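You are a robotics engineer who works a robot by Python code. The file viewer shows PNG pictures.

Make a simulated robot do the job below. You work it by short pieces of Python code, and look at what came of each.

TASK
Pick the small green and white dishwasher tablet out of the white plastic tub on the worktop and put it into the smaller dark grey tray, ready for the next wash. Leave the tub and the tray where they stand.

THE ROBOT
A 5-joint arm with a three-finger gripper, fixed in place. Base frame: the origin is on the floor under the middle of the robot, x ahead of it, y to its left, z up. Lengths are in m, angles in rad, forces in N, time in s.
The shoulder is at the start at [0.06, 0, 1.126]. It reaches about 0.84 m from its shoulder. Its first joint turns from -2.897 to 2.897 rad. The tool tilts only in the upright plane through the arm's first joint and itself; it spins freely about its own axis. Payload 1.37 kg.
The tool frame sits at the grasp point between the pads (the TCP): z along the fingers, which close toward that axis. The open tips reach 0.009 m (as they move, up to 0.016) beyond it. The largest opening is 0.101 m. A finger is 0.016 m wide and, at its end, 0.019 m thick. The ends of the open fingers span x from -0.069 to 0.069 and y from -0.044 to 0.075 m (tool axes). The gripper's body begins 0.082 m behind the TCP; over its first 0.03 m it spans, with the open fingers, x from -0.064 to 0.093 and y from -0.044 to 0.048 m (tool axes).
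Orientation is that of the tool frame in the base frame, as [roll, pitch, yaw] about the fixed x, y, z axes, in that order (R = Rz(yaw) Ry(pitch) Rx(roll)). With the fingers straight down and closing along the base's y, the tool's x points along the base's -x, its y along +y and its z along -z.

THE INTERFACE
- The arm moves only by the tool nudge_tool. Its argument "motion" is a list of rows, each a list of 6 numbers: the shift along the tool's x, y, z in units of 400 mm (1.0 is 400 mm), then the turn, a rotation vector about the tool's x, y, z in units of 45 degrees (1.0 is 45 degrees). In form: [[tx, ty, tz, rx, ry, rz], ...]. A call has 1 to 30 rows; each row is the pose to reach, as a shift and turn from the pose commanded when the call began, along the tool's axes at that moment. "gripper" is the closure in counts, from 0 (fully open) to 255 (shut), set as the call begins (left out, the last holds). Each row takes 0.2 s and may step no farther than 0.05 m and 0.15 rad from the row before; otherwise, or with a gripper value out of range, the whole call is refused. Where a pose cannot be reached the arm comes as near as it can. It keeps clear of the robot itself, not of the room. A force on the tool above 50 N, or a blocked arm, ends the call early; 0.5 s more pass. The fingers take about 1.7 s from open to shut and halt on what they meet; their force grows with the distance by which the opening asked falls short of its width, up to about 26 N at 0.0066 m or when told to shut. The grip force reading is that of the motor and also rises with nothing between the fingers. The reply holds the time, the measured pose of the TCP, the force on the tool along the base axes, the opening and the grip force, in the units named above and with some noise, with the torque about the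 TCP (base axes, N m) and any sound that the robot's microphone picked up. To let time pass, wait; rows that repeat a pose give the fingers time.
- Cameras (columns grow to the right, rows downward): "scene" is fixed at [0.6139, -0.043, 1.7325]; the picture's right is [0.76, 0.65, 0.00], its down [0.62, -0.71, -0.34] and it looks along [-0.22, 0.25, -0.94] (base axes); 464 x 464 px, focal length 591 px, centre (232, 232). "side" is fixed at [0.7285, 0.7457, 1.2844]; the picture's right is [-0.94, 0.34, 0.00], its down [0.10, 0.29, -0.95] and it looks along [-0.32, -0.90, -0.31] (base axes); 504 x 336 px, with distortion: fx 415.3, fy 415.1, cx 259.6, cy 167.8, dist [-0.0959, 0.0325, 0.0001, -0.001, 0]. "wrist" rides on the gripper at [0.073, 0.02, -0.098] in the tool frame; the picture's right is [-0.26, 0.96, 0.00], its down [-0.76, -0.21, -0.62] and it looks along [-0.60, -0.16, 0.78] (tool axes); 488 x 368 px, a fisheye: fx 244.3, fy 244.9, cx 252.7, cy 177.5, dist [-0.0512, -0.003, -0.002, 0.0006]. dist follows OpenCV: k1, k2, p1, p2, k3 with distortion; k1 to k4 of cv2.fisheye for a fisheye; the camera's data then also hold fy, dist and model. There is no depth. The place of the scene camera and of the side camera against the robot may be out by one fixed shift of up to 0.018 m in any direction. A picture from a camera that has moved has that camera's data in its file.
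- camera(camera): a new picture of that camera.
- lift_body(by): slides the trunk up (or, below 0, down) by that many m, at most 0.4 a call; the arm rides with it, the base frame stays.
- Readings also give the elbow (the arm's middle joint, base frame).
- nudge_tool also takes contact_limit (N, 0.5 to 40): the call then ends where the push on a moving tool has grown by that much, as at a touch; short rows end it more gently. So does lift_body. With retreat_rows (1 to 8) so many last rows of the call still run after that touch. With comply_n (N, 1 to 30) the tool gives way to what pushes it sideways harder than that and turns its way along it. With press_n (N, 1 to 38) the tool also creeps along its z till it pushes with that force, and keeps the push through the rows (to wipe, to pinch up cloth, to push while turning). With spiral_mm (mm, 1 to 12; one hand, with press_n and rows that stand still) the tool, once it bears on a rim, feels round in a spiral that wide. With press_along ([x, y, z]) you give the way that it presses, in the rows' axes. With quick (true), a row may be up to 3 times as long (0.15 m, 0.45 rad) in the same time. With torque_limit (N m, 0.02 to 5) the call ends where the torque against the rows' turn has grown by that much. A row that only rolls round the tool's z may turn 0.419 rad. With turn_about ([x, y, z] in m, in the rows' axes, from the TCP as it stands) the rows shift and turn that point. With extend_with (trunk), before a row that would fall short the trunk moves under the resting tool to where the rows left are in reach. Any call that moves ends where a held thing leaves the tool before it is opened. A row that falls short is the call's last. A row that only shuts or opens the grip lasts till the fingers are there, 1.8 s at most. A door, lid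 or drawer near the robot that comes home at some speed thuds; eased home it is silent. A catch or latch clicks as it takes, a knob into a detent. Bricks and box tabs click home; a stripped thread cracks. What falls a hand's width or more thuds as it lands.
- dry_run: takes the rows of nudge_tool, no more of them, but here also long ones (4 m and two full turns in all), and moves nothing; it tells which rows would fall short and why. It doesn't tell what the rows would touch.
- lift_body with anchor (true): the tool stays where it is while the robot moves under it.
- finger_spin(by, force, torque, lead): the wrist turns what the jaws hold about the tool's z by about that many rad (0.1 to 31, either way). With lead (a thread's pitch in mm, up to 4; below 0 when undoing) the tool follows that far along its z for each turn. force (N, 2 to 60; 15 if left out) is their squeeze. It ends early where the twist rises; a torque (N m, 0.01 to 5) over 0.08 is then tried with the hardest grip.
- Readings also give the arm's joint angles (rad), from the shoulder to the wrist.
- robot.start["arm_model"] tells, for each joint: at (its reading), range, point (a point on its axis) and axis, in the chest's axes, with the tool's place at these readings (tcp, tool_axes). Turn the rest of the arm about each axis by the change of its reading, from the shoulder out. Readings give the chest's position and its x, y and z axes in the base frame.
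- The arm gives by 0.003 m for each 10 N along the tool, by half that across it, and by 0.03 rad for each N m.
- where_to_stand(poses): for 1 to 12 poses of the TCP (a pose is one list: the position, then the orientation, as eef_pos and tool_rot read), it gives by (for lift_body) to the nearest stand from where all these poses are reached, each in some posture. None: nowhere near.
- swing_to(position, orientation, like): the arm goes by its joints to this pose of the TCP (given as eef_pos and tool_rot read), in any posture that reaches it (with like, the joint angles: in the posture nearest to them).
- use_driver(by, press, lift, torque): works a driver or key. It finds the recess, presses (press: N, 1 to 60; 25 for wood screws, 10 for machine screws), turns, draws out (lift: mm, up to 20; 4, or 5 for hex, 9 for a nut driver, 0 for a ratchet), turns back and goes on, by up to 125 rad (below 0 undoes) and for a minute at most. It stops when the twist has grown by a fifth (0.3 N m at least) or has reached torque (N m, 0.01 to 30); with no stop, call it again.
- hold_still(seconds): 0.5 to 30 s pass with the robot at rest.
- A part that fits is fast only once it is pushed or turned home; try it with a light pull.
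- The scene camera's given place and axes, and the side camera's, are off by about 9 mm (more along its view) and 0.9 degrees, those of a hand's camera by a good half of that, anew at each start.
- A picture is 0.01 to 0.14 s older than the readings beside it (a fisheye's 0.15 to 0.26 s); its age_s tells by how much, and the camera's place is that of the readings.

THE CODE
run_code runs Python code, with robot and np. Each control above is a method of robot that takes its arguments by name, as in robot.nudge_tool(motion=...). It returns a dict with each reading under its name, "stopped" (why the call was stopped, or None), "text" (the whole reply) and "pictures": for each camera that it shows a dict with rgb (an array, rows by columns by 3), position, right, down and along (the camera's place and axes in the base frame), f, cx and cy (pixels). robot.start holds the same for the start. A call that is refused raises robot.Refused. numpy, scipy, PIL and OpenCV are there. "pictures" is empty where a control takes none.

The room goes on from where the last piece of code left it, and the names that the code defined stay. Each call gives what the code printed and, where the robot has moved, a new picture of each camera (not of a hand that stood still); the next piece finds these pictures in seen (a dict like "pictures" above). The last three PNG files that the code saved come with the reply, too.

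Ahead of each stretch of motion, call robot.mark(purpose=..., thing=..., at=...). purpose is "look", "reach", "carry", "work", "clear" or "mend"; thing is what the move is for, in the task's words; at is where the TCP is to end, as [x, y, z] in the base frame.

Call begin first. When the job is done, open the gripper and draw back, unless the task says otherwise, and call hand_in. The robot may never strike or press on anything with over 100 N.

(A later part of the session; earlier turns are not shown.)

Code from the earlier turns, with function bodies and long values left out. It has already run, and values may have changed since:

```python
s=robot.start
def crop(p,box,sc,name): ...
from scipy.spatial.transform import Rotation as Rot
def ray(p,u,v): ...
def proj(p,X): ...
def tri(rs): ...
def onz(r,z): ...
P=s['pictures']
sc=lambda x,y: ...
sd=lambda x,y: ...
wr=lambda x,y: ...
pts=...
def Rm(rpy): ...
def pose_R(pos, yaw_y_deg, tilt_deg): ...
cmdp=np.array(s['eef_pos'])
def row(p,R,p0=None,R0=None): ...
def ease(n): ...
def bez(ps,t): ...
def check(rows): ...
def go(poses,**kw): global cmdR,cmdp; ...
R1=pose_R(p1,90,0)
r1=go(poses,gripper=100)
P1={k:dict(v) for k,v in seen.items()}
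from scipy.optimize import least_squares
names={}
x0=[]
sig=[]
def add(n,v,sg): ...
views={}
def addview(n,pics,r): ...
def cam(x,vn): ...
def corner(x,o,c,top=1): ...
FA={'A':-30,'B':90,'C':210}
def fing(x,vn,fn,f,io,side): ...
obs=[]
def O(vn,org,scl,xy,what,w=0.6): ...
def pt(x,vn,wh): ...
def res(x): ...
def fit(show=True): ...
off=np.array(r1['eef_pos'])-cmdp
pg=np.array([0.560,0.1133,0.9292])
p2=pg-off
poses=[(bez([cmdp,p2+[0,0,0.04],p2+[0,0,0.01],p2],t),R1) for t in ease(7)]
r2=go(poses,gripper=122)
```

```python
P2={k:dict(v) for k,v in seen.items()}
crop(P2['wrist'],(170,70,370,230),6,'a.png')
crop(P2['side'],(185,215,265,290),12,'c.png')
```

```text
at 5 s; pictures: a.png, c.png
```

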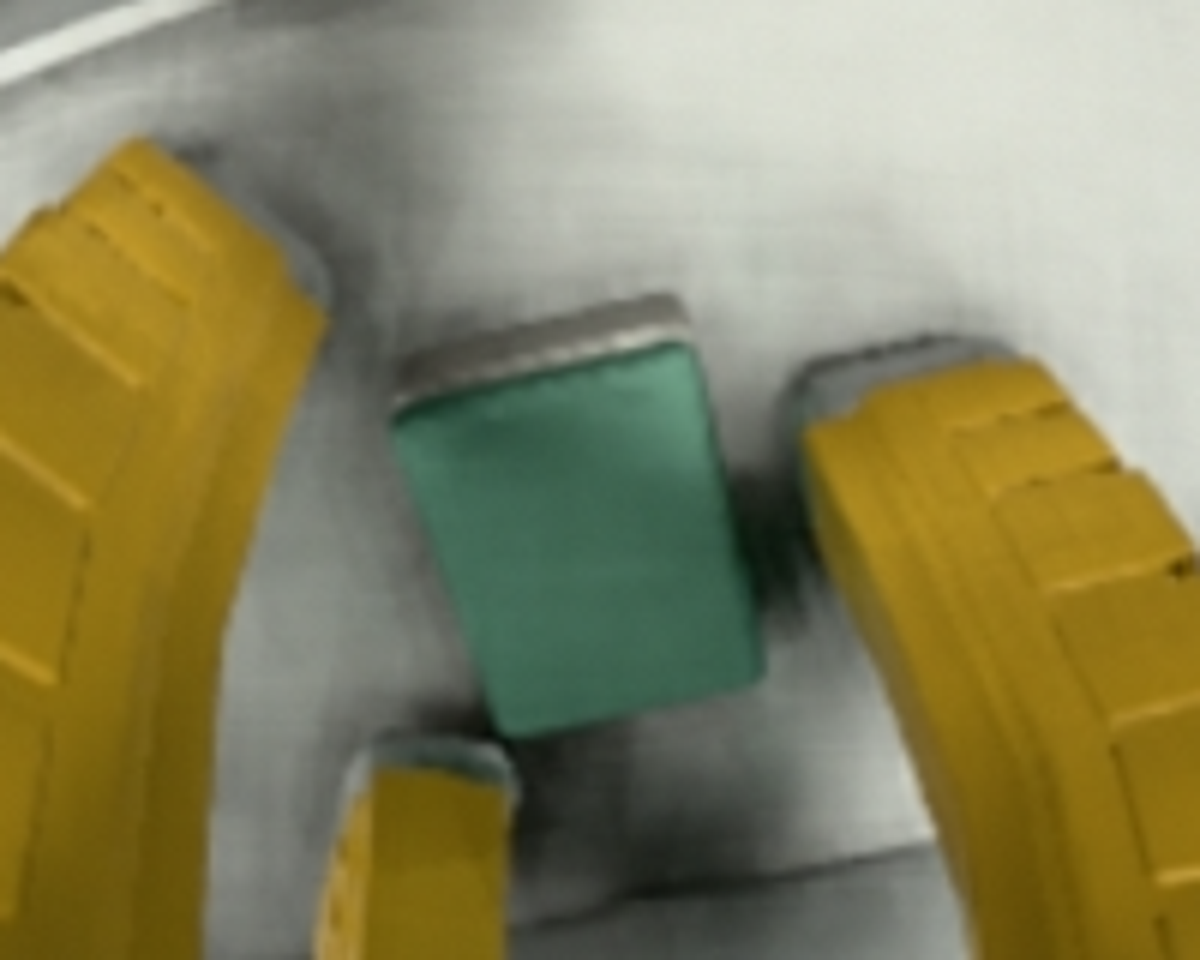

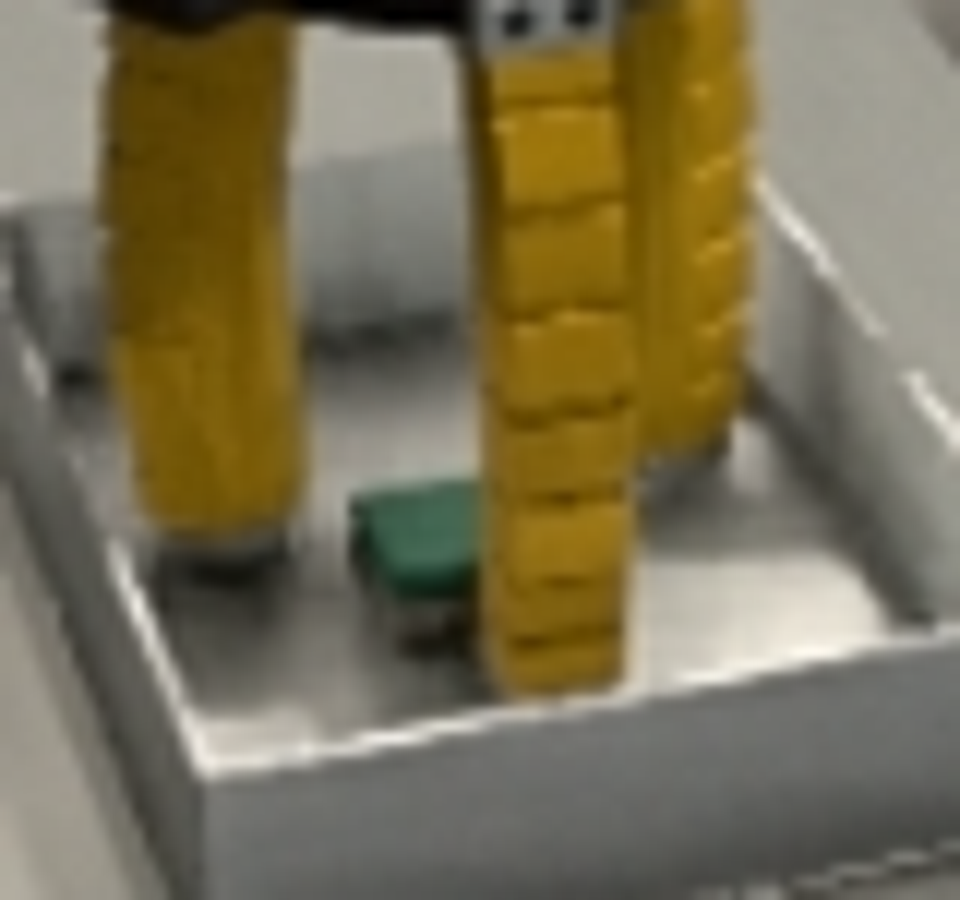

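```python
addview('2',P2,r2)
add('f2',[0.027,0.011,0.048,0.013],[.003,.003,.003,.003])
for xy,wh in[((388,425),('c','tab','nR',1)),((693,338),('c','tab','nL',1)),((768,680),('c','tab','fL',1)),((505,744),('c','tab','fR',1)),((676,290),('c','tab','nL',.002)),((402,360),('c','tab','nR',.002))]: O('wrist2',(170,70),6,xy,wh,0.6)
O('wrist2',(170,70),6,(140,137),('f','f2','A','o',1),1.5);O('wrist2',(170,70),6,(328,320),('f','f2','A','i',1),1.5)
O('wrist2',(170,70),6,(1040,363),('f','f2','B','o',-1),1.5);O('wrist2',(170,70),6,(805,428),('f','f2','B','i',-1),1.5)
O('wrist2',(170,70),6,(375,768),('f','f2','C','i',1),1.5);O('wrist2',(170,70),6,(505,788),('f','f2','C','i',-1),1.5)
O('side2',(185,215),12,(150,535),('f','f2','C','o',-1),1)
for xy,wh in[((69.5,131.5),('c','tub','nR',1)),((436,34.5),('c','tub','nL',1)),((413.5,227),('c','tub','fL',1))]: O('wrist2',(0,0),1,xy,wh,1)
X=fit()
```

```text
scene [-0.0049 -0.0063 -0.0164 -0.0058 -0.0012 -0.0111] +- [0.005  0.0048 0.0027 0.0058 0.006  0.0046]
side [-0.0066 -0.0035 -0.0015 -0.0111  0.0037 -0.0015] +- [0.0038 0.0023 0.0035 0.0045 0.004  0.0052]
wrist [-0.0006 -0.0013  0.0032  0.0001  0.0023  0.0047] +- [0.0006 0.0004 0.0015 0.0022 0.0019 0.0026]
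z0 [0.9071] +- [0.0016]
tub [0.56   0.1203 0.0033 0.119  0.1696 0.0337] +- [0.0006 0.0005 0.0039 0.0007 0.0009 0.0007]
tab [0.56   0.1198 0.0024 0.0353 0.0252 0.0136] +- [0.0006 0.0003 0.0071 0.0004 0.0003 0.0006]
tray [ 0.6823  0.0564 -0.4705  0.0589  0.0893  0.0149] +- [0.0009 0.0008 0.0075 0.0007 0.0008 0.0008]
f0 [ 0.0583  0.0067  0.0777 -0.0025] +- [0.0009 0.0016 0.0006 0.0016]
f1 [0.0323 0.0117 0.053  0.0121] +- [0.0006 0.0015 0.0007 0.0016]
fw [0.0078 0.0066] +- [0.0004 0.0004]
f2 [0.0274 0.0104 0.0486 0.012 ] +- [0.0007 0.0015 0.0007 0.0017]
wrist0 ('c', 'tray', 'fR', 1) [-1.2475  1.057 ]
wrist1 ('f', 'f1', 'B', 'o', -1) [-1.3307 -0.4391]
wrist0 ('f', 'f0', 'A', 'o', 1) [-1.473 -0.415]
wrist0 ('f', 'f0', 'A', 'i', 1) [-1.1177  1.206 ]
wrist0 ('f', 'f0', 'C', 'i', -1) [-1.4285 -0.4152]
side1 ('f', 'f1', 'C', 'o', -1) [-0.5581 -1.318 ]
scene0 ('f', 'f0', 'C', 'o', -1) [-1.4143 -0.0404]
wrist2 ('c', 'tab', 'nL', 1) [-0.2356  2.3687]
wrist2 ('f', 'f2', 'A', 'o', 1) [ 1.6704 -0.1354]
wrist2 ('f', 'f2', 'A', 'i', 1) [ 1.8452 -0.451 ]
wrist2 ('f', 'f2', 'B', 'i', -1) [1.5661 0.1003]
wrist2 ('f', 'f2', 'C', 'i', 1) [ 2.2816 -0.2752]
wrist2 ('f', 'f2', 'C', 'i', -1) [1.9044 0.3541]
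side2 ('f', 'f2', 'C', 'o', -1) [-0.8506 -1.1217]
wrist2 ('c', 'tub', 'nR', 1) [-0.2142  1.3568]
wrist2 ('c', 'tub', 'nL', 1) [-1.3519  0.5859]
at 5 s; pictures: none, as the robot has not moved
```

```python
p3=cmdp+[-0.0002,0.0002,-0.0017]
robot.mark(purpose='reach',thing='green and white dishwasher tablet',at=[0.560,0.114,0.9263])
r3=go([(p3,R1)]*4,gripper=175)
P3={k:dict(v) for k,v in r3['pictures'].items()}
print(P3.keys())
```

```text
clock: 6.3
eef_pos: [0.5595, 0.1139, 0.929]
tool_rot: [-3.139, -0.002, -3.14]
wrist_force: [-0.4, -0.5, 2.7]
mean force: [-0.12, -0.08, 1.78]
wrist_torque: [0.0, 0.01, -0.04]
grip_width: 0.0371
grasp_force: 20.2
joint angles: [-0.223, 0.909, 0.0, 1.358, 0.0, 0.874, 0.223]
elbow: [0.3405, 0.0639, 1.3061]
joints allow a turn about the tool's z of: [2.793, -3.142]
trunk travel left (down, up): [-0.525, 0.065]
chest position: [0.0006, 0.0014, 1.1266]
chest axes: [[1.0, 0.0, -0.0001], [0.0, 1.0, -0.0009], [0.0001, 0.0009, 1.0]]
dict_keys([])
at 6 s; pictures: scene, wrist, side
```

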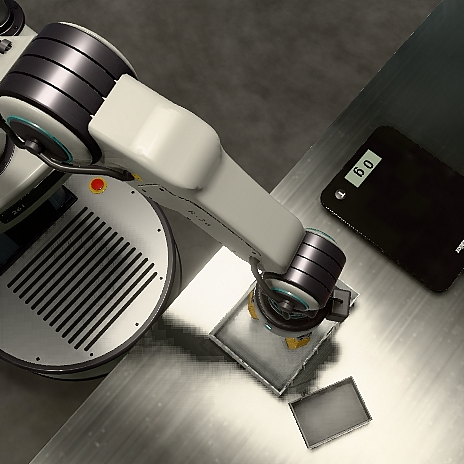

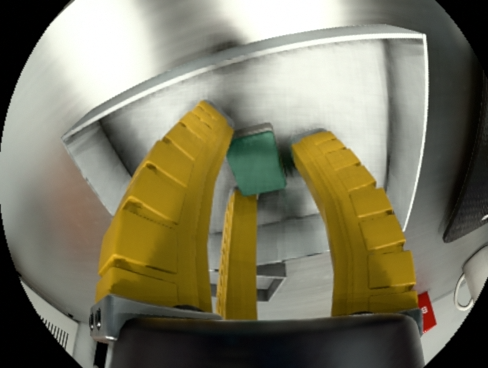

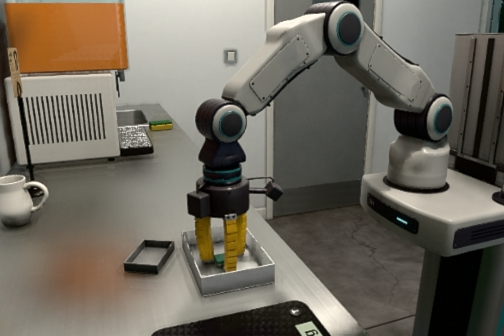

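```python
P3={k:dict(v) for k,v in seen.items()}
crop(P3['wrist'],(170,70,370,230),6,'a.png')
crop(P3['side'],(185,215,265,290),12,'c.png')
```

```text
at 6 s; pictures: a.png, c.png
```

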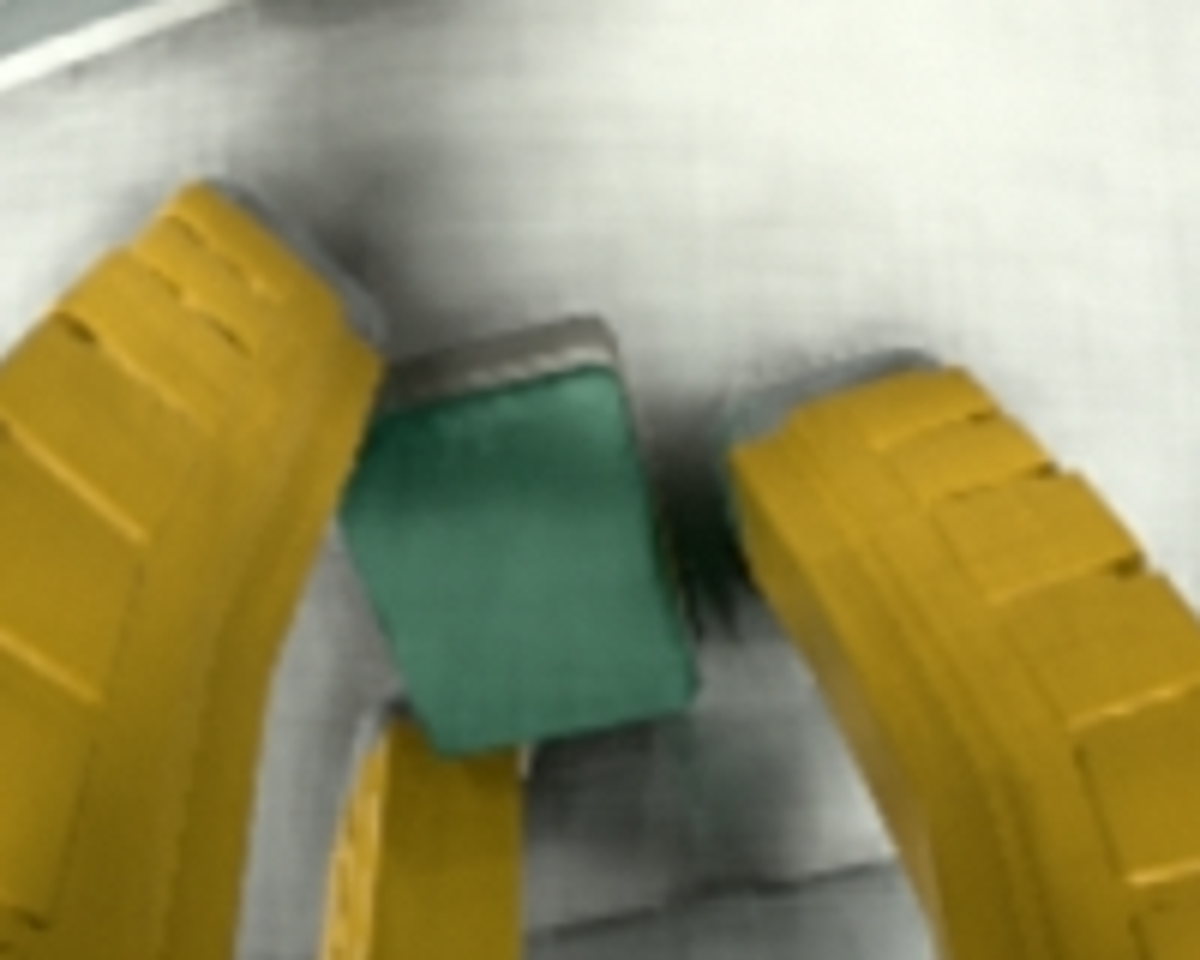

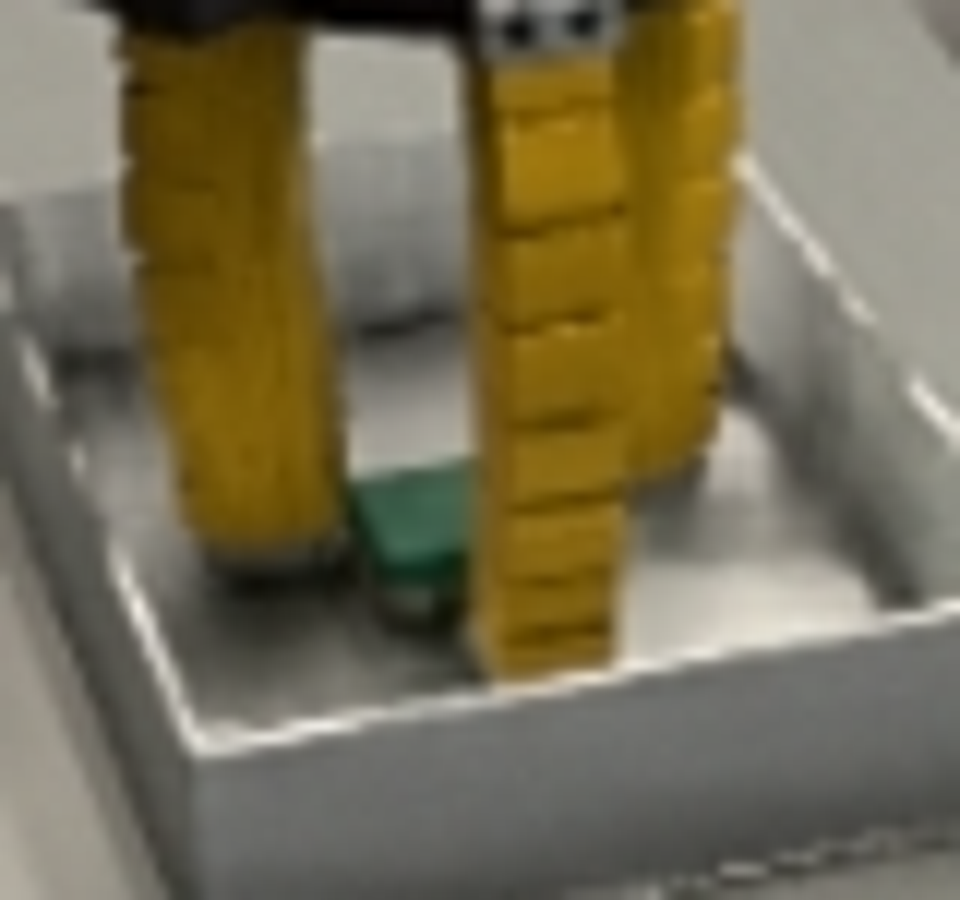

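```python
c=robot.camera(camera='wrist');print(c['text'])
W=c['pictures']['wrist']
crop(W,(200,90,330,220),9,'a.png')
c2=robot.camera(camera='scene')
crop(c2['pictures']['scene'],(200,220,400,460),5,'b.png')
c3=robot.camera(camera='side')
crop(c3['pictures']['side'],(185,215,265,290),12,'c.png')
```

```text
taken
at 10 s; pictures: a.png, b.png, c.png
```

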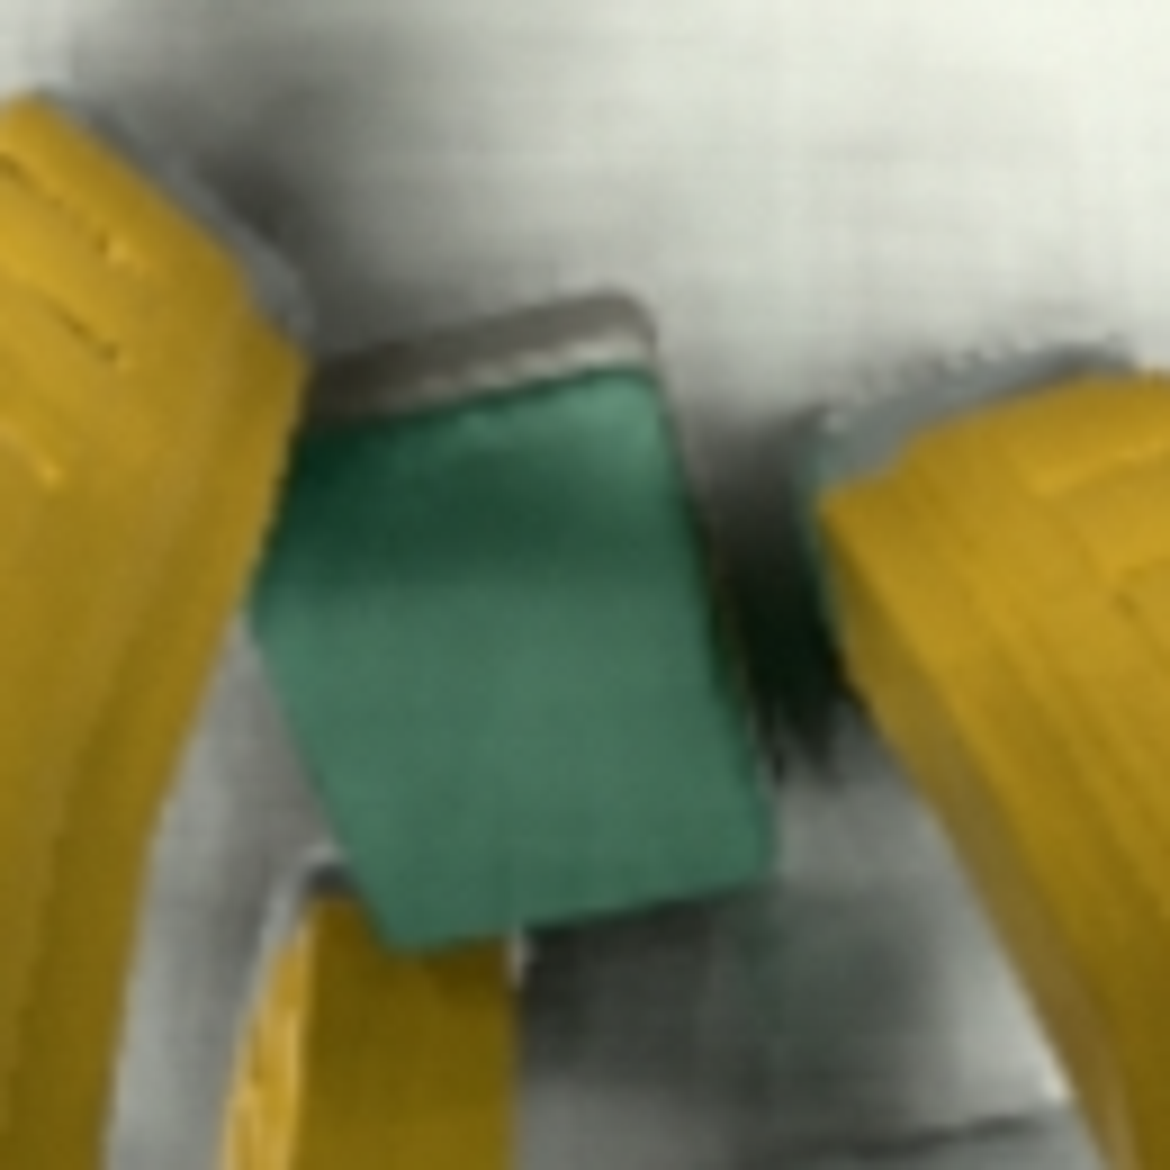

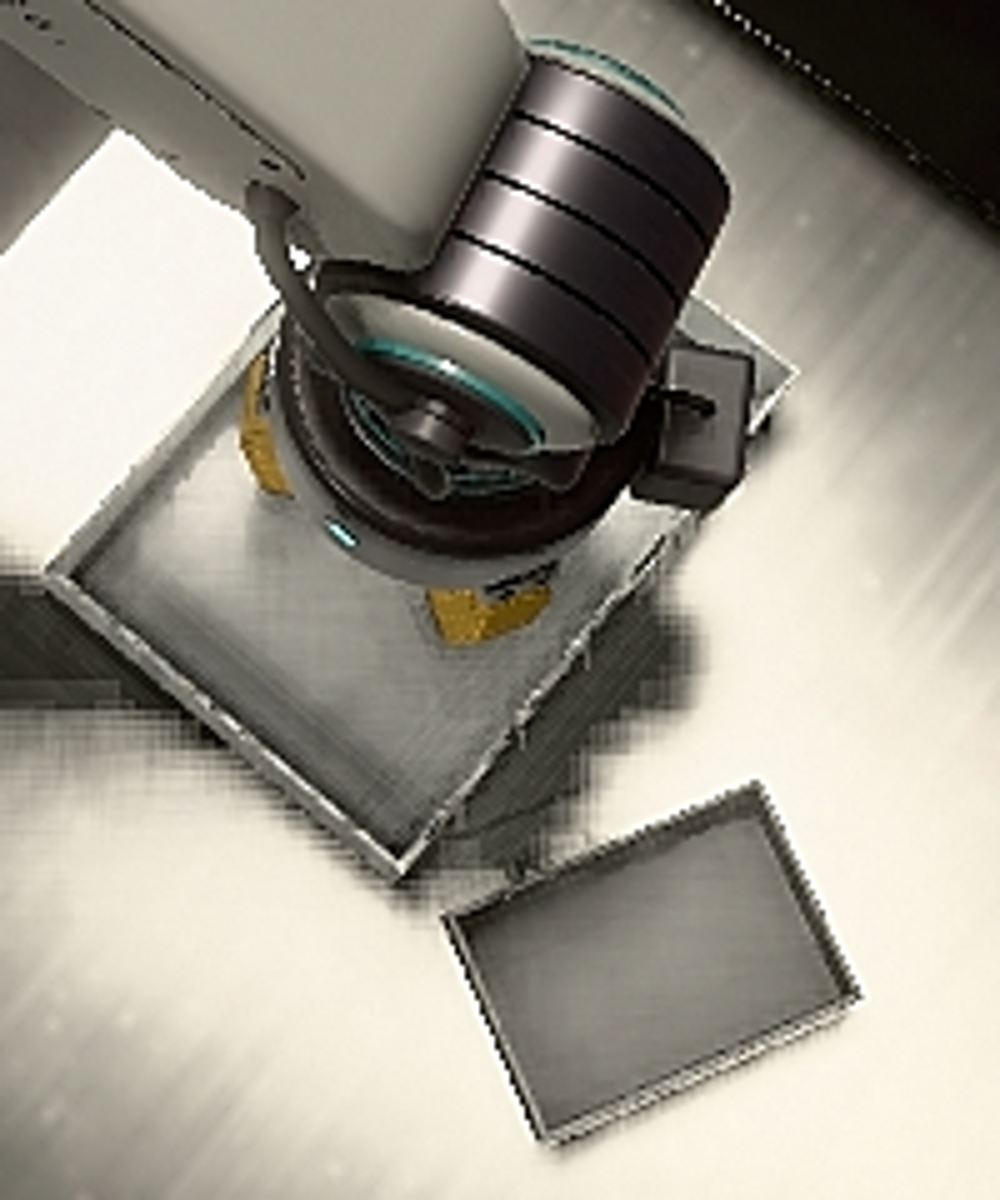

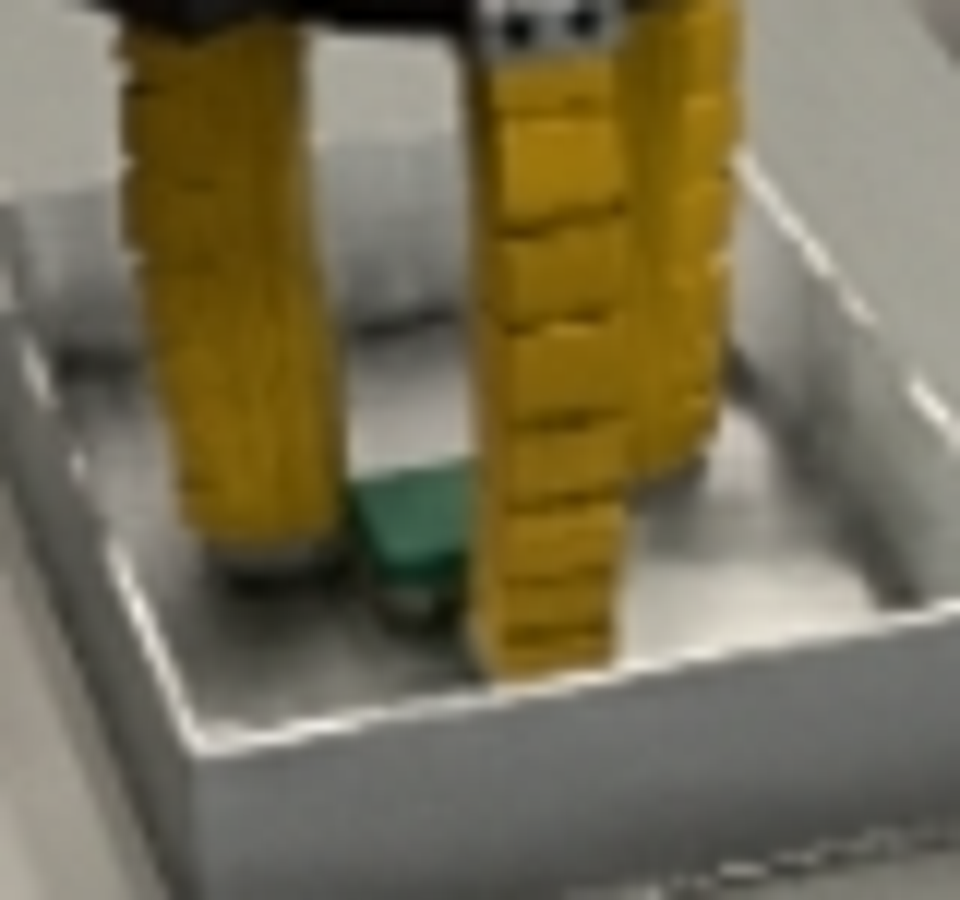

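```python
p4=cmdp+[0,0,0.018]
robot.mark(purpose='carry',thing='green and white dishwasher tablet',at=[0.560,0.114,0.945])
r4=go([(cmdp+(p4-cmdp)*t,R1) for t in ease(4)])
```

```text
clock: 10.7
eef_pos: [0.5591, 0.1141, 0.9464]
tool_rot: [-3.139, -0.004, -3.14]
wrist_force: [0.3, 0.0, -0.1]
wrist_torque: [0.0, -0.01, -0.01]
grip_width: 0.0363
grasp_force: 18.2
joint angles: [-0.223, 0.881, 0.0, 1.346, 0.0, 0.915, 0.223]
elbow: [0.3377, 0.0635, 1.3151]
joints allow a turn about the tool's z of: [2.793, -3.142]
trunk travel left (down, up): [-0.525, 0.065]
chest position: [0.0009, 0.0014, 1.1265]
chest axes: [[1.0, 0.0, -0.0003], [0.0, 1.0, -0.001], [0.0003, 0.001, 1.0]]
at 11 s; pictures: scene, wrist, side
```

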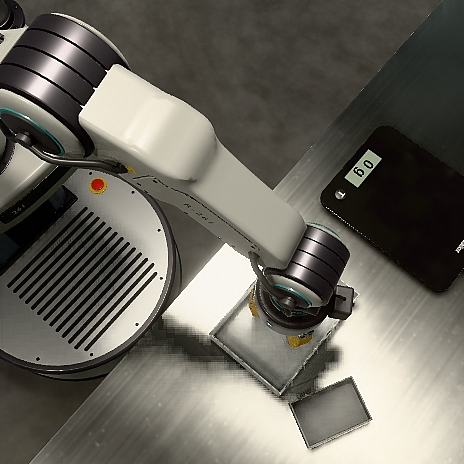

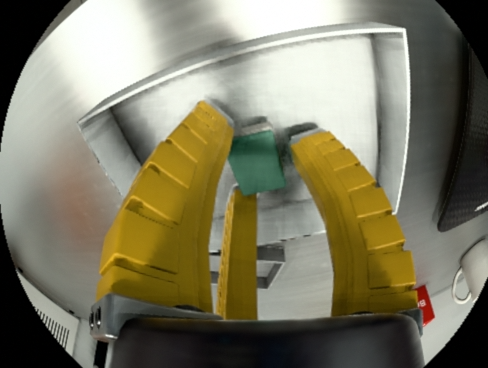

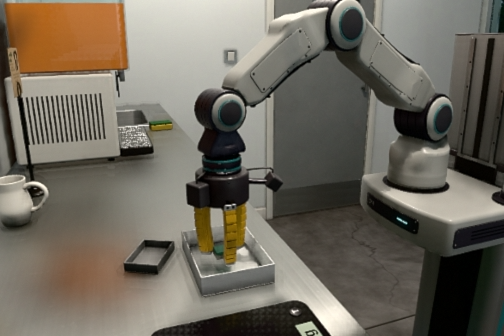

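```python
P4={k:dict(v) for k,v in seen.items()}
c=robot.camera(camera='wrist');W4=c['pictures']['wrist'];P4['wrist']=W4
crop(W4,(200,90,330,220),9,'a.png')
crop(W4,(170,70,370,230),6,'b.png')
crop(P4['side'],(185,205,265,280),12,'c.png')
```

```text
at 13 s; pictures: a.png, b.png, c.png
```

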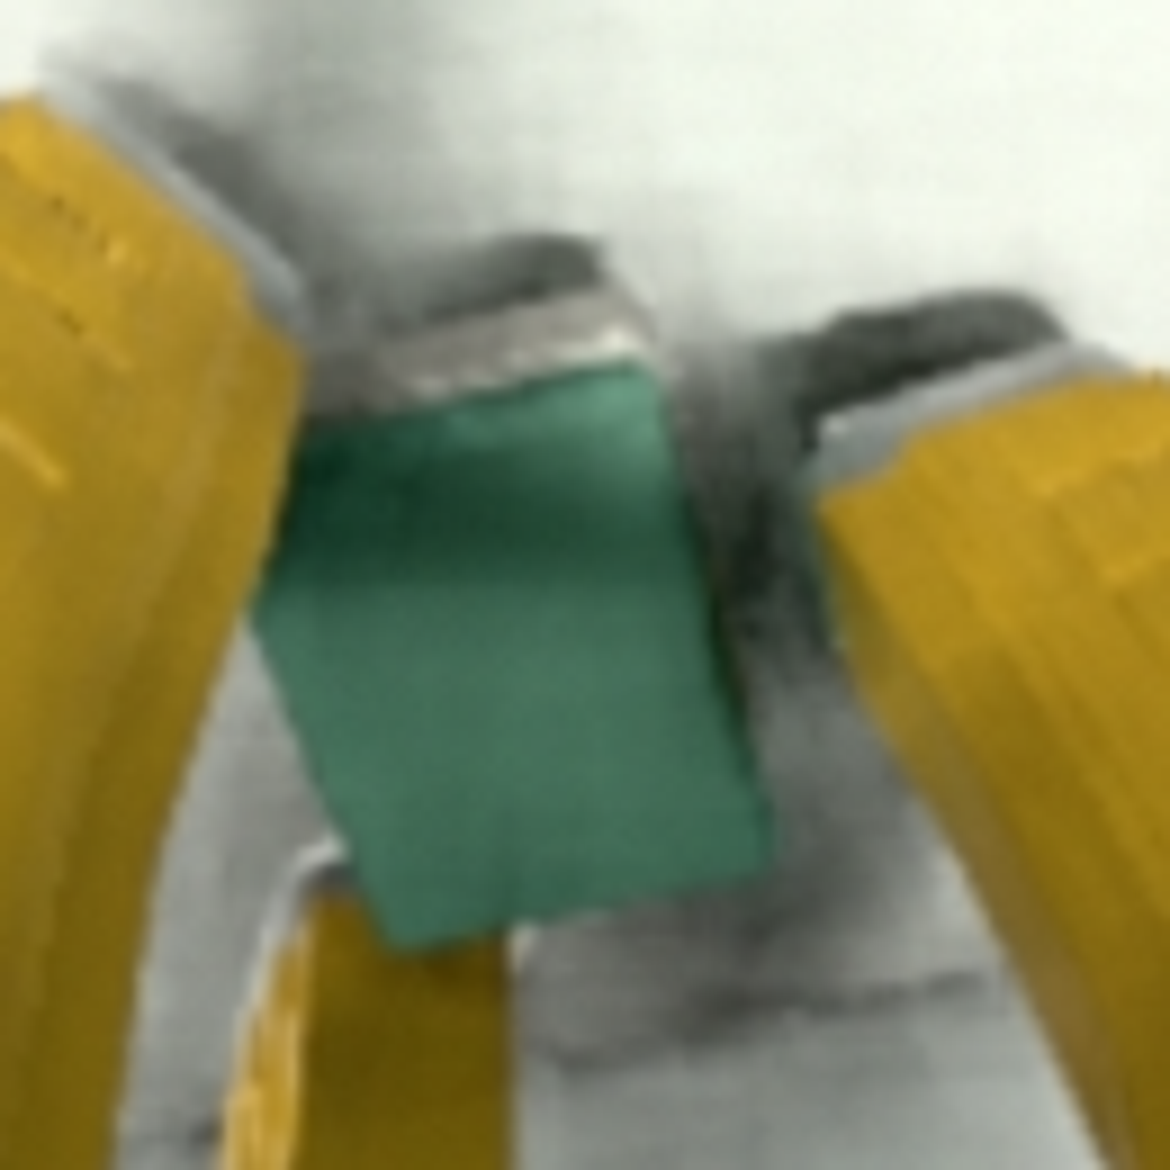

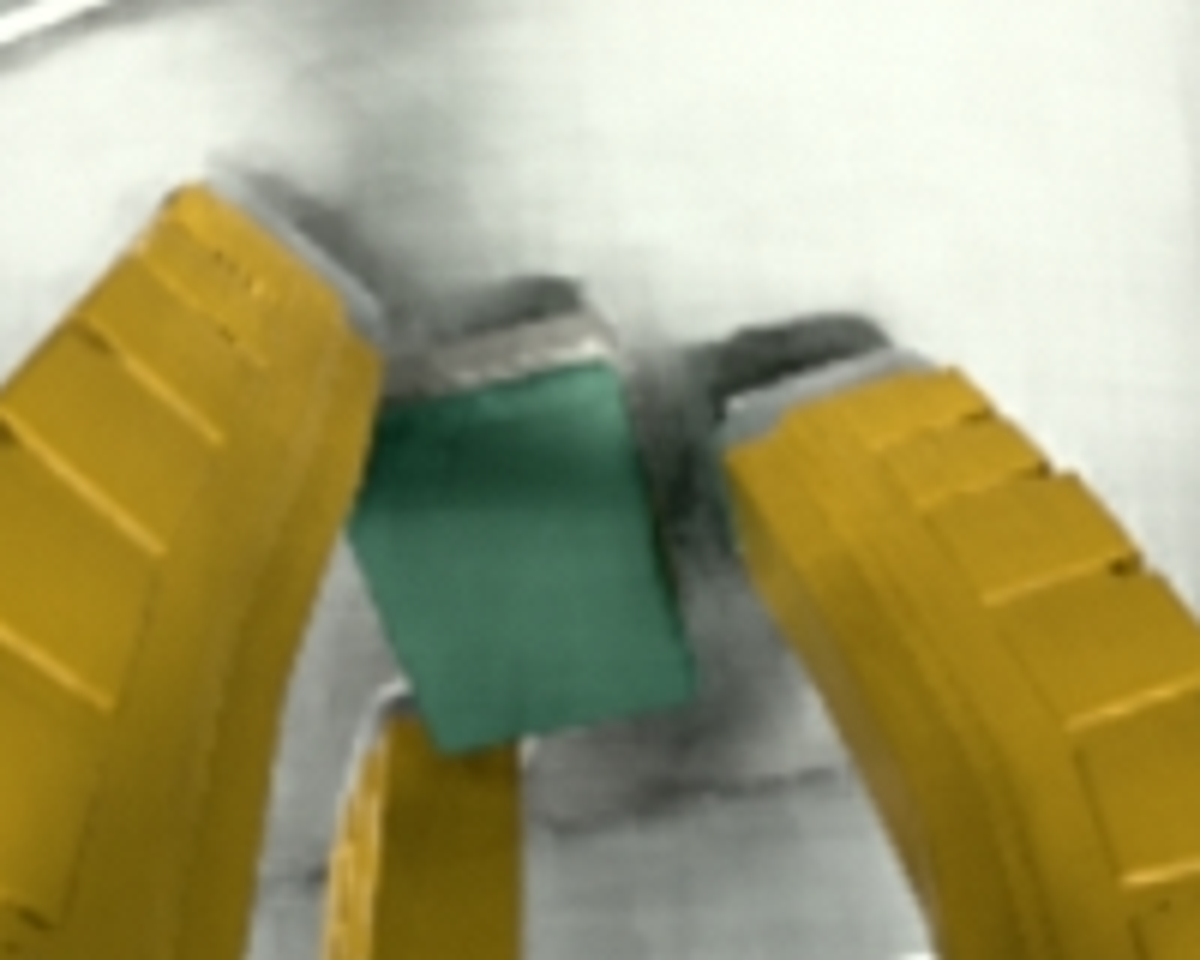

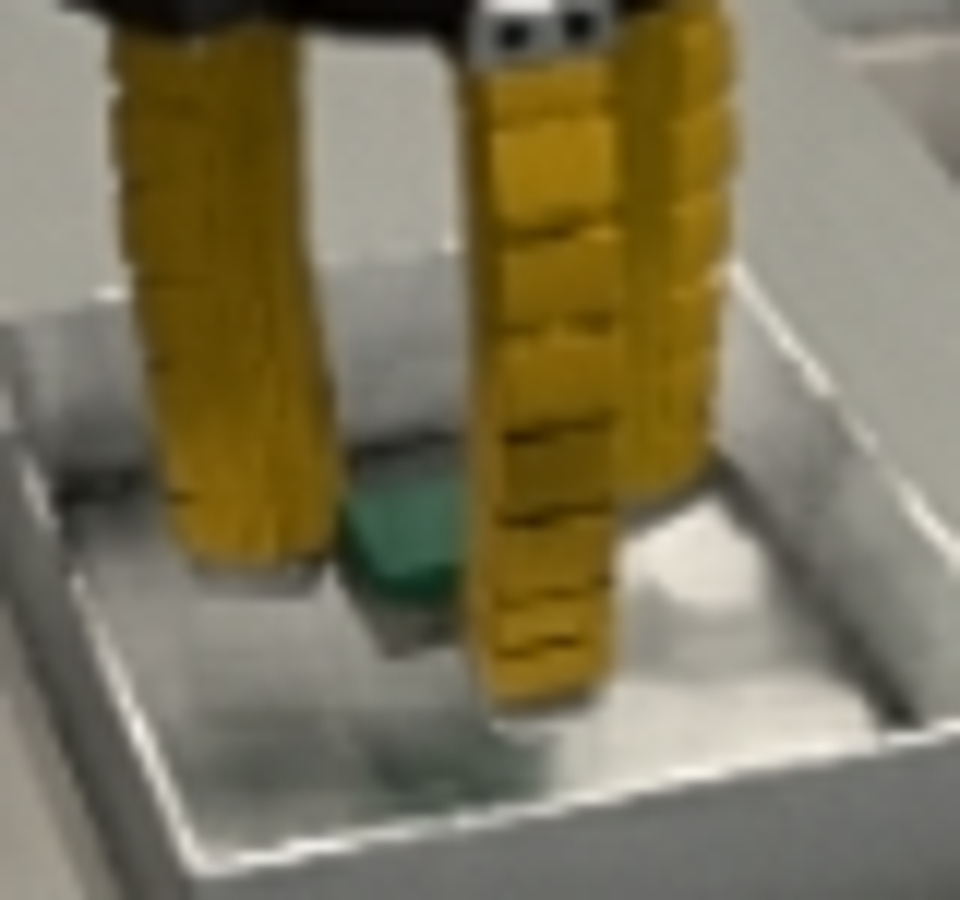

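```python
addview('4',P4,r4)
add('f4',[0.020,0.009,0.041,0.013],[.003,.003,.003,.003])
O('wrist4',(170,70),6,(200,183),('f','f4','A','o',1),1.5);O('wrist4',(170,70),6,(384,362),('f','f4','A','i',1),1.5)
O('wrist4',(170,70),6,(958,371),('f','f4','B','o',-1),1.5);O('wrist4',(170,70),6,(727,457),('f','f4','B','i',-1),1.5)
O('wrist4',(170,70),6,(390,715),('f','f4','C','i',1),1.5)
O('side4',(185,205),12,(182,560),('f','f4','C','o',-1),1)
O('side4',(185,205),12,(497,705),('f','f4','B','o',1),1);O('side4',(185,205),12,(605,685),('f','f4','B','o',-1),1)
# the wrist2 finger features were taken while the fingers still moved: drop them
obs=[o for o in obs if not(o[0]=='wrist2' and o[2][0]=='f')]
X=fit(False)
cw=cam(X,'wrist4');tp4=np.array(r4['eef_pos']);tR4=Rm(r4['tool_rot'])
for z in(0.004,0.006):
  print([tR4.inv().apply(onz(ray(cw,200+x/9,90+y/9),tp4[2]-z)-tp4) for x,y in[(655,355),(778,872),(398,958)]])
crop(W4,(190,225,310,305),9,'a.png')
for t in (4,5,6,7,8):
    p=(0.681,0.056,0.94);print(t,robot.dry_run(motion=[row(p,pose_R(p,-27,t))])['text'][:110])
```

```text
scene [-0.0044 -0.0062 -0.0163 -0.0057  0.0001 -0.0111] +- [0.0049 0.0047 0.0027 0.0057 0.0058 0.0046]
side [-0.0071 -0.0043 -0.0014 -0.012   0.0043 -0.0017] +- [0.0037 0.0023 0.0035 0.0045 0.0039 0.0052]
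wrist [-0.0002 -0.0014  0.002   0.0002  0.0025  0.0048] +- [0.0005 0.0003 0.0014 0.0022 0.0019 0.0026]
z0 [0.9085] +- [0.0015]
tub [0.5595 0.1202 0.0033 0.1188 0.1694 0.0337] +- [0.0005 0.0004 0.0039 0.0007 0.0008 0.0007]
tab [0.5595 0.1196 0.0023 0.0353 0.0252 0.0136] +- [0.0005 0.0003 0.0071 0.0004 0.0003 0.0006]
tray [ 0.6816  0.0563 -0.4705  0.0588  0.0892  0.0149] +- [0.0009 0.0007 0.0075 0.0007 0.0008 0.0008]
f0 [ 0.0586  0.006   0.0779 -0.0033] +- [0.0008 0.0016 0.0006 0.0016]
f1 [0.0325 0.011  0.0532 0.0111] +- [0.0005 0.0015 0.0006 0.0015]
fw [0.0078 0.0066] +- [0.0004 0.0003]
f2 [0.027  0.011  0.0469 0.0127] +- [0.003  0.003  0.0017 0.002 ]
f4 [0.0206 0.0103 0.0418 0.0134] +- [0.0006 0.0016 0.0006 0.0015]
[array([0.0203, 0.0137, 0.004 ]), array([-0.0148,  0.0131,  0.0039]), array([-0.0153, -0.0106,  0.004 ])]
[array([0.0193, 0.0136, 0.006 ]), array([-0.0165,  0.013 ,  0.0059]), array([-0.017 , -0.0112,  0.006 ])]
4 would fall short: row 1 (row 1: the arm is stretched; short by 0.005 m and 0.052 rad; no clear posture reaches
5 every row is in reach
6 every row is in reach
7 every row is in reach
8 every row is in reach
at 15 s; pictures: scene, wrist, side, a.png
```

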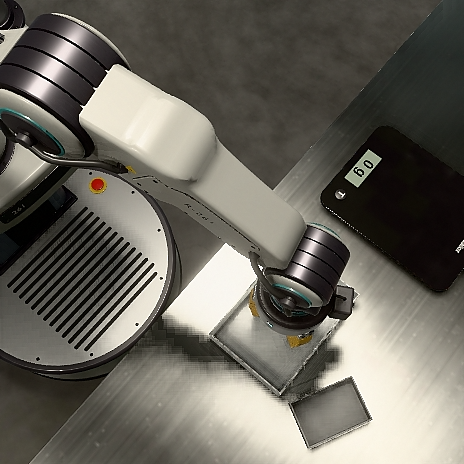

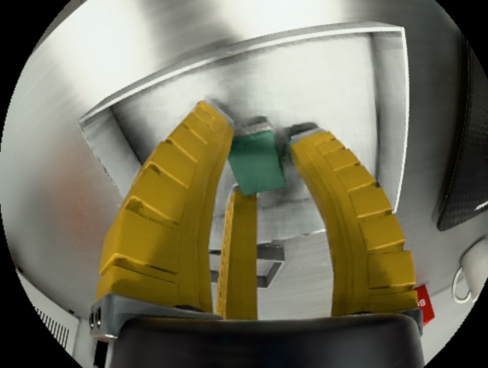

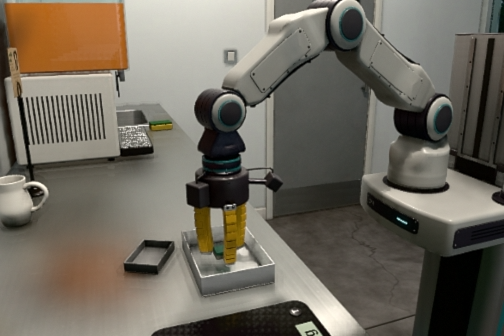

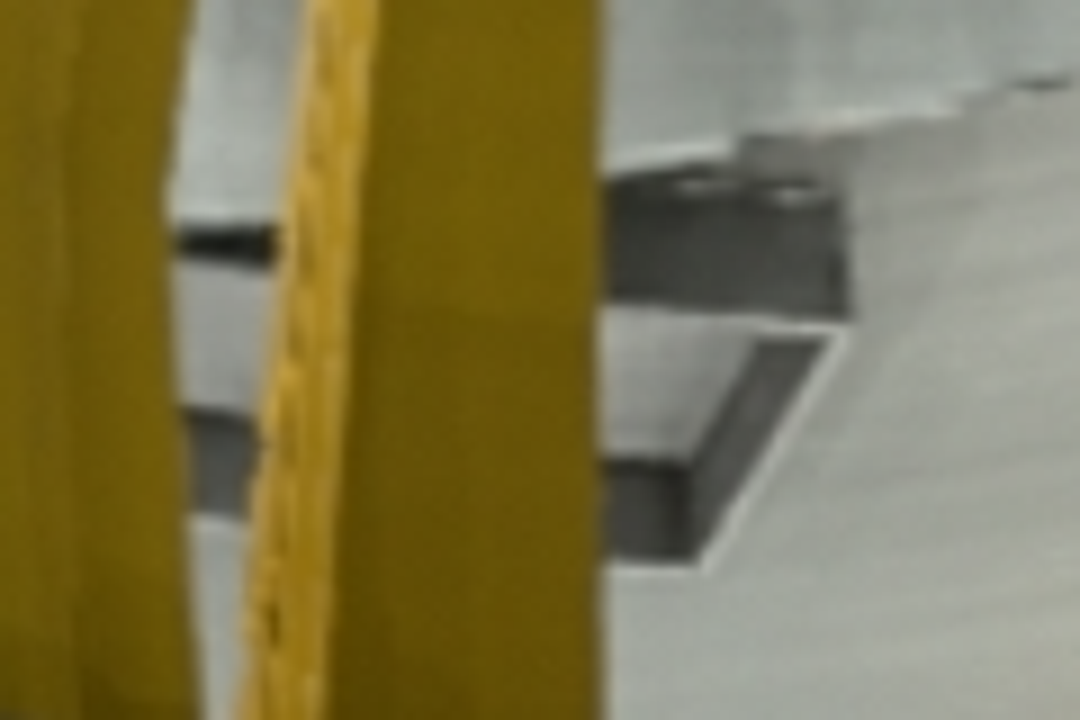

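```python
def finger_pts(dr):
    out=[]
    ti=np.radians(13-dr*1000*1.2)
    for f,a in FA.items():
        a=np.radians(a);e=np.array([np.cos(a),np.sin(a),0]);t=np.array([-np.sin(a),np.cos(a),0])
        o=e*(0.0410+dr)+[0,0,0.016]
        inw=-e*np.cos(ti)+np.array([0,0,-np.sin(ti)]); up=e*np.sin(ti)+np.array([0,0,-np.cos(ti)])
        for u in np.linspace(0,0.0215,12):
            for w in np.linspace(-0.008,0.008,7):
                out.append(o+inw*u+t*w)
                if u==0 or u>0.021 or abs(w)>0.0079:
                    for h in(0.003,0.006,0.009,0.012,0.016): out.append(o+inw*u+t*w+up*h)
    return np.array(out)
FP=np.vstack([finger_pts(0),finger_pts(0.003)])
TB=np.array([[0.001+sx*0.0176,0.001+sy*0.0126,0.0165] for sx in(-1,1) for sy in(-1,1)])
tcx,tcy,tyw,ta,tb,th=X[names['tray']];z0=0.9095
Rt=Rot.from_euler('z',tyw)
def lowest(dx,dy,yaw,tilt,m=0.0025,mt=0.004):
    pxy=np.array([tcx,tcy,0])+Rt.apply([dx,dy,0])
    R=Rt.inv()*pose_R(pxy,yaw,tilt)
    F=R.apply(FP)+[dx,dy,0];B=R.apply(TB)+[dx,dy,0]
    if (abs(B[:,0])>ta/2-0.002-mt).any() or (abs(B[:,1])>tb/2-0.002-mt).any(): return None
    ins=(abs(F[:,0])<ta/2-0.002-m)&(abs(F[:,1])<tb/2-0.002-m)
    outs=(abs(F[:,0])>ta/2+m)|(abs(F[:,1])>tb/2+m)
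    h=np.where(ins,0.002,np.where(outs,0,th))
    z=max((h-F[:,2]).max(),(0.002-B[:,2]).max())
    return z+B[:,2].mean()-0.002,z+B[:,2].min()-0.002,z+z0,pxy[:2]
best=[]
for yaw in range(-180,180,6):
    bb=None
    for tilt in(6,9,12,15,18):
        for dx in np.arange(-0.012,0.0121,0.002):
            for dy in np.arange(-0.021,0.0211,0.003):
                q=lowest(dx,dy,yaw,tilt)
                if q and(bb is None or q[0]<bb[0][0]): bb=(q,yaw,tilt,dx,dy)
    if bb: best.append(bb)
for b in best: print(b[1:3],np.round(np.array(b[3:])*1000),np.round(np.array(b[0][:3])*1000,1))
```

```text
(-180, 6) [ -4. -15.] [ 14.9  13.4 942.9]
(-174, 6) [ -4. -15.] [ 15.9  14.5 943.9]
(-168, 6) [ -2. -15.] [ 16.8  15.2 944.8]
(-162, 6) [ -2. -15.] [ 16.8  15.1 944.8]
(-156, 6) [ -2. -15.] [ 16.7  14.9 944.7]
(-150, 6) [  0. -15.] [ 16.8  14.9 944.8]
(-144, 6) [  0. -18.] [ 15.2  13.1 943.2]
(-138, 6) [-2. 18.] [ 13.1  11.  941.1]
(-132, 6) [-4. 21.] [ 12.5  10.3 940.4]
(-126, 6) [-6. 21.] [ 12.    9.7 939.9]
(-120, 6) [-6. 21.] [ 12.    9.8 939.9]
(-114, 6) [-6. 21.] [ 11.8   9.6 939.7]
(-108, 6) [-6. 21.] [ 11.6   9.4 939.5]
(-102, 6) [-4. 21.] [ 12.3  10.1 940.1]
(-96, 6) [-4. 18.] [ 12.5  10.4 940.3]
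(-90, 6) [-4. 18.] [ 12.8  10.9 940.7]
(-84, 6) [-4. 15.] [ 13.   11.1 940.8]
(-78, 6) [-4. 15.] [ 13.5  11.6 941.3]
(-72, 6) [-4. 15.] [ 13.7  11.6 941.5]
(-66, 6) [ -4. -18.] [ 14.6  12.4 942.4]
(-60, 6) [ -6. -18.] [ 14.6  12.4 942.4]
(-54, 6) [ -6. -18.] [ 15.5  13.3 943.3]
(-48, 6) [ -8. -18.] [ 15.4  13.1 943.2]
(-42, 6) [ -8. -18.] [ 15.4  13.2 943.2]
(-36, 6) [-10. -18.] [ 14.8  12.6 942.6]
(-30, 6) [ 6. 18.] [ 11.7   9.5 939.4]
(-24, 6) [ 2. 18.] [ 12.5  10.4 940.2]
(-18, 6) [ -4. -21.] [ 13.4  11.5 941.2]
(-12, 6) [-6. 15.] [ 13.1  11.3 940.9]
(-6, 9) [-8. 15.] [ 12.6  10.1 940.2]
(0, 6) [-6. 12.] [ 12.4  10.9 940.2]
(6, 6) [-4. 12.] [ 12.5  11.2 940.3]
(12, 6) [-4. 12.] [ 12.3  10.8 940.1]
(18, 6) [-2. 12.] [ 12.8  11.1 940.6]
(24, 6) [-2. 15.] [ 13.   11.2 940.8]
(30, 6) [-2. 15.] [ 13.3  11.3 941.1]
(36, 6) [-2. 15.] [ 13.5  11.4 941.4]
(42, 6) [-2. 18.] [ 13.9  11.8 941.8]
(48, 6) [-2. 18.] [ 14.5  12.3 942.4]
(54, 6) [ -4. -21.] [ 14.5  12.2 942.4]
(60, 6) [ -4. -21.] [ 14.9  12.7 942.9]
(66, 6) [ -4. -21.] [ 15.4  13.1 943.3]
(72, 6) [ -4. -21.] [ 15.9  13.7 943.9]
(78, 6) [ -2. -21.] [ 16.   13.9 944. ]
(84, 6) [ -2. -21.] [ 16.  14. 944.]
(90, 6) [  0. -18.] [ 16.5  14.6 944.5]
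(96, 15) [0. 3.] [ 14.8  10.2 942.5]
(102, 6) [ 0. 15.] [ 13.5  11.6 941.6]
(108, 6) [-2. 15.] [ 13.4  11.3 941.4]
(114, 6) [-2. 15.] [ 13.3  11.1 941.3]
(120, 6) [-2. 15.] [ 13.2  11.  941.2]
(126, 6) [-4. 15.] [ 12.3  10.  940.3]
(132, 6) [-4. 15.] [ 12.1   9.8 940.1]
(138, 6) [-6. 18.] [ 11.5   9.2 939.5]
(144, 6) [-8. 18.] [ 11.1   8.9 939.2]
(150, 6) [-10.  18.] [ 11.    8.8 939. ]
(156, 6) [-10.  18.] [ 11.2   9.1 939.3]
(162, 6) [-8. 18.] [ 12.3  10.3 940.3]
(168, 6) [-6. 18.] [ 12.8  11.  940.9]
(174, 6) [ -6. -15.] [ 13.5  11.8 941.5]
at 15 s; pictures: none, as the robot has not moved
```

```python
def reach_ok(pxy,z,tilt,lim=0.598):
    rad=np.hypot(pxy[0]-0.061,pxy[1])-0.235*np.sin(np.radians(tilt)); h=z+0.235*np.cos(np.radians(tilt))-1.1265
    return np.hypot(rad,h)<lim
for yaw in list(range(90,165,6))+[-33,-27,-21,0,6,12]:
    bb=None
    for tilt in(5,6,7,8,9,10,12):
        for dx in np.arange(-0.010,0.0101,0.001):
            for dy in np.arange(-0.018,0.0181,0.002):
                q=lowest(dx,dy,yaw,tilt,m=0.0025,mt=0.007)
                if q and reach_ok(q[3],q[2],tilt) and (bb is None or q[0]<bb[0][0]): bb=(q,yaw,tilt,dx,dy)
    if bb: print(bb[1:3],np.round(np.array(bb[3:])*1000),np.round(np.array(bb[0][:3])*1000,1),bb[0][3])
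```

```text
(120, 5) [ -0. -14.] [ 13.6  11.8 941.7] [0.6752 0.0439]
(126, 5) [ -1. -12.] [ 13.   11.1 941.1] [0.6752 0.0461]
(132, 5) [ -2. -14.] [ 12.5  10.6 940.5] [0.6734 0.0448]
(138, 5) [ -3. -14.] [ 12.   10.1 940. ] [0.6725 0.0452]
(144, 5) [ -5. -16.] [ 11.6   9.8 939.7] [0.6699 0.0443]
(150, 5) [ -7. -16.] [ 11.4   9.6 939.4] [0.6681 0.0452]
(156, 5) [ -7. -16.] [ 11.7  10.  939.8] [0.6681 0.0452]
(162, 5) [ -5. -12.] [ 12.3  10.7 940.3] [0.6717 0.0479]
(-33, 5) [ -7. -18.] [ 14.7  12.9 942.5] [0.6672 0.0435]
(-27, 8) [4. 2.] [ 12.4   9.6 940. ] [0.686  0.0563]
(-21, 7) [-1.  4.] [ 13.8  11.5 941.6] [0.6825 0.0603]
(0, 5) [ -2. -14.] [ 13.4  12.2 941.3] [0.6734 0.0448]
(6, 6) [ -2. -14.] [ 13.5  12.1 941.3] [0.6734 0.0448]
at 15 s; pictures: none, as the robot has not moved
```

```python
off=np.array(r4['eef_pos'])-cmdp;print(off)
YAW,TILT=138,6
q=lowest(-0.003,-0.012,YAW,TILT,mt=0.006);print(q)
ph=np.array([q[3][0],q[3][1],0.958])
p5=ph-off
ctrl=[cmdp.copy(),np.r_[cmdp[:2],1.02],np.r_[p5[:2],1.02],p5]
poses=[]
for t in ease(13):
    p=bez(ctrl,t);u=np.clip((t-0.08)/0.82,0,1);u=u*u*(3-2*u)
    poses.append((p,pose_R(p,90+(YAW-90)*u,TILT*u)))
rows=[[float(x) for x in row(*a)] for a in poses]
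ck=check(rows);print(ck)
dr=robot.dry_run(motion=rows)['text'];print(dr)
if 'every row' in dr and ck[1]<0.15:
    robot.mark(purpose='carry',thing='green and white dishwasher tablet into the dark grey tray',at=[float(x) for x in ph])
    r5=go(poses)
```

```text
[ 0.0011 -0.0009  0.0016]
(np.float64(0.012507764095390722), np.float64(0.01026708686802419), np.float64(0.9405651550931426), array([0.6735, 0.047 ]))
(np.float64(0.023879795844394577), np.float64(0.18474506552233422))
every row is in reach
at 17 s; pictures: scene, wrist, side
```

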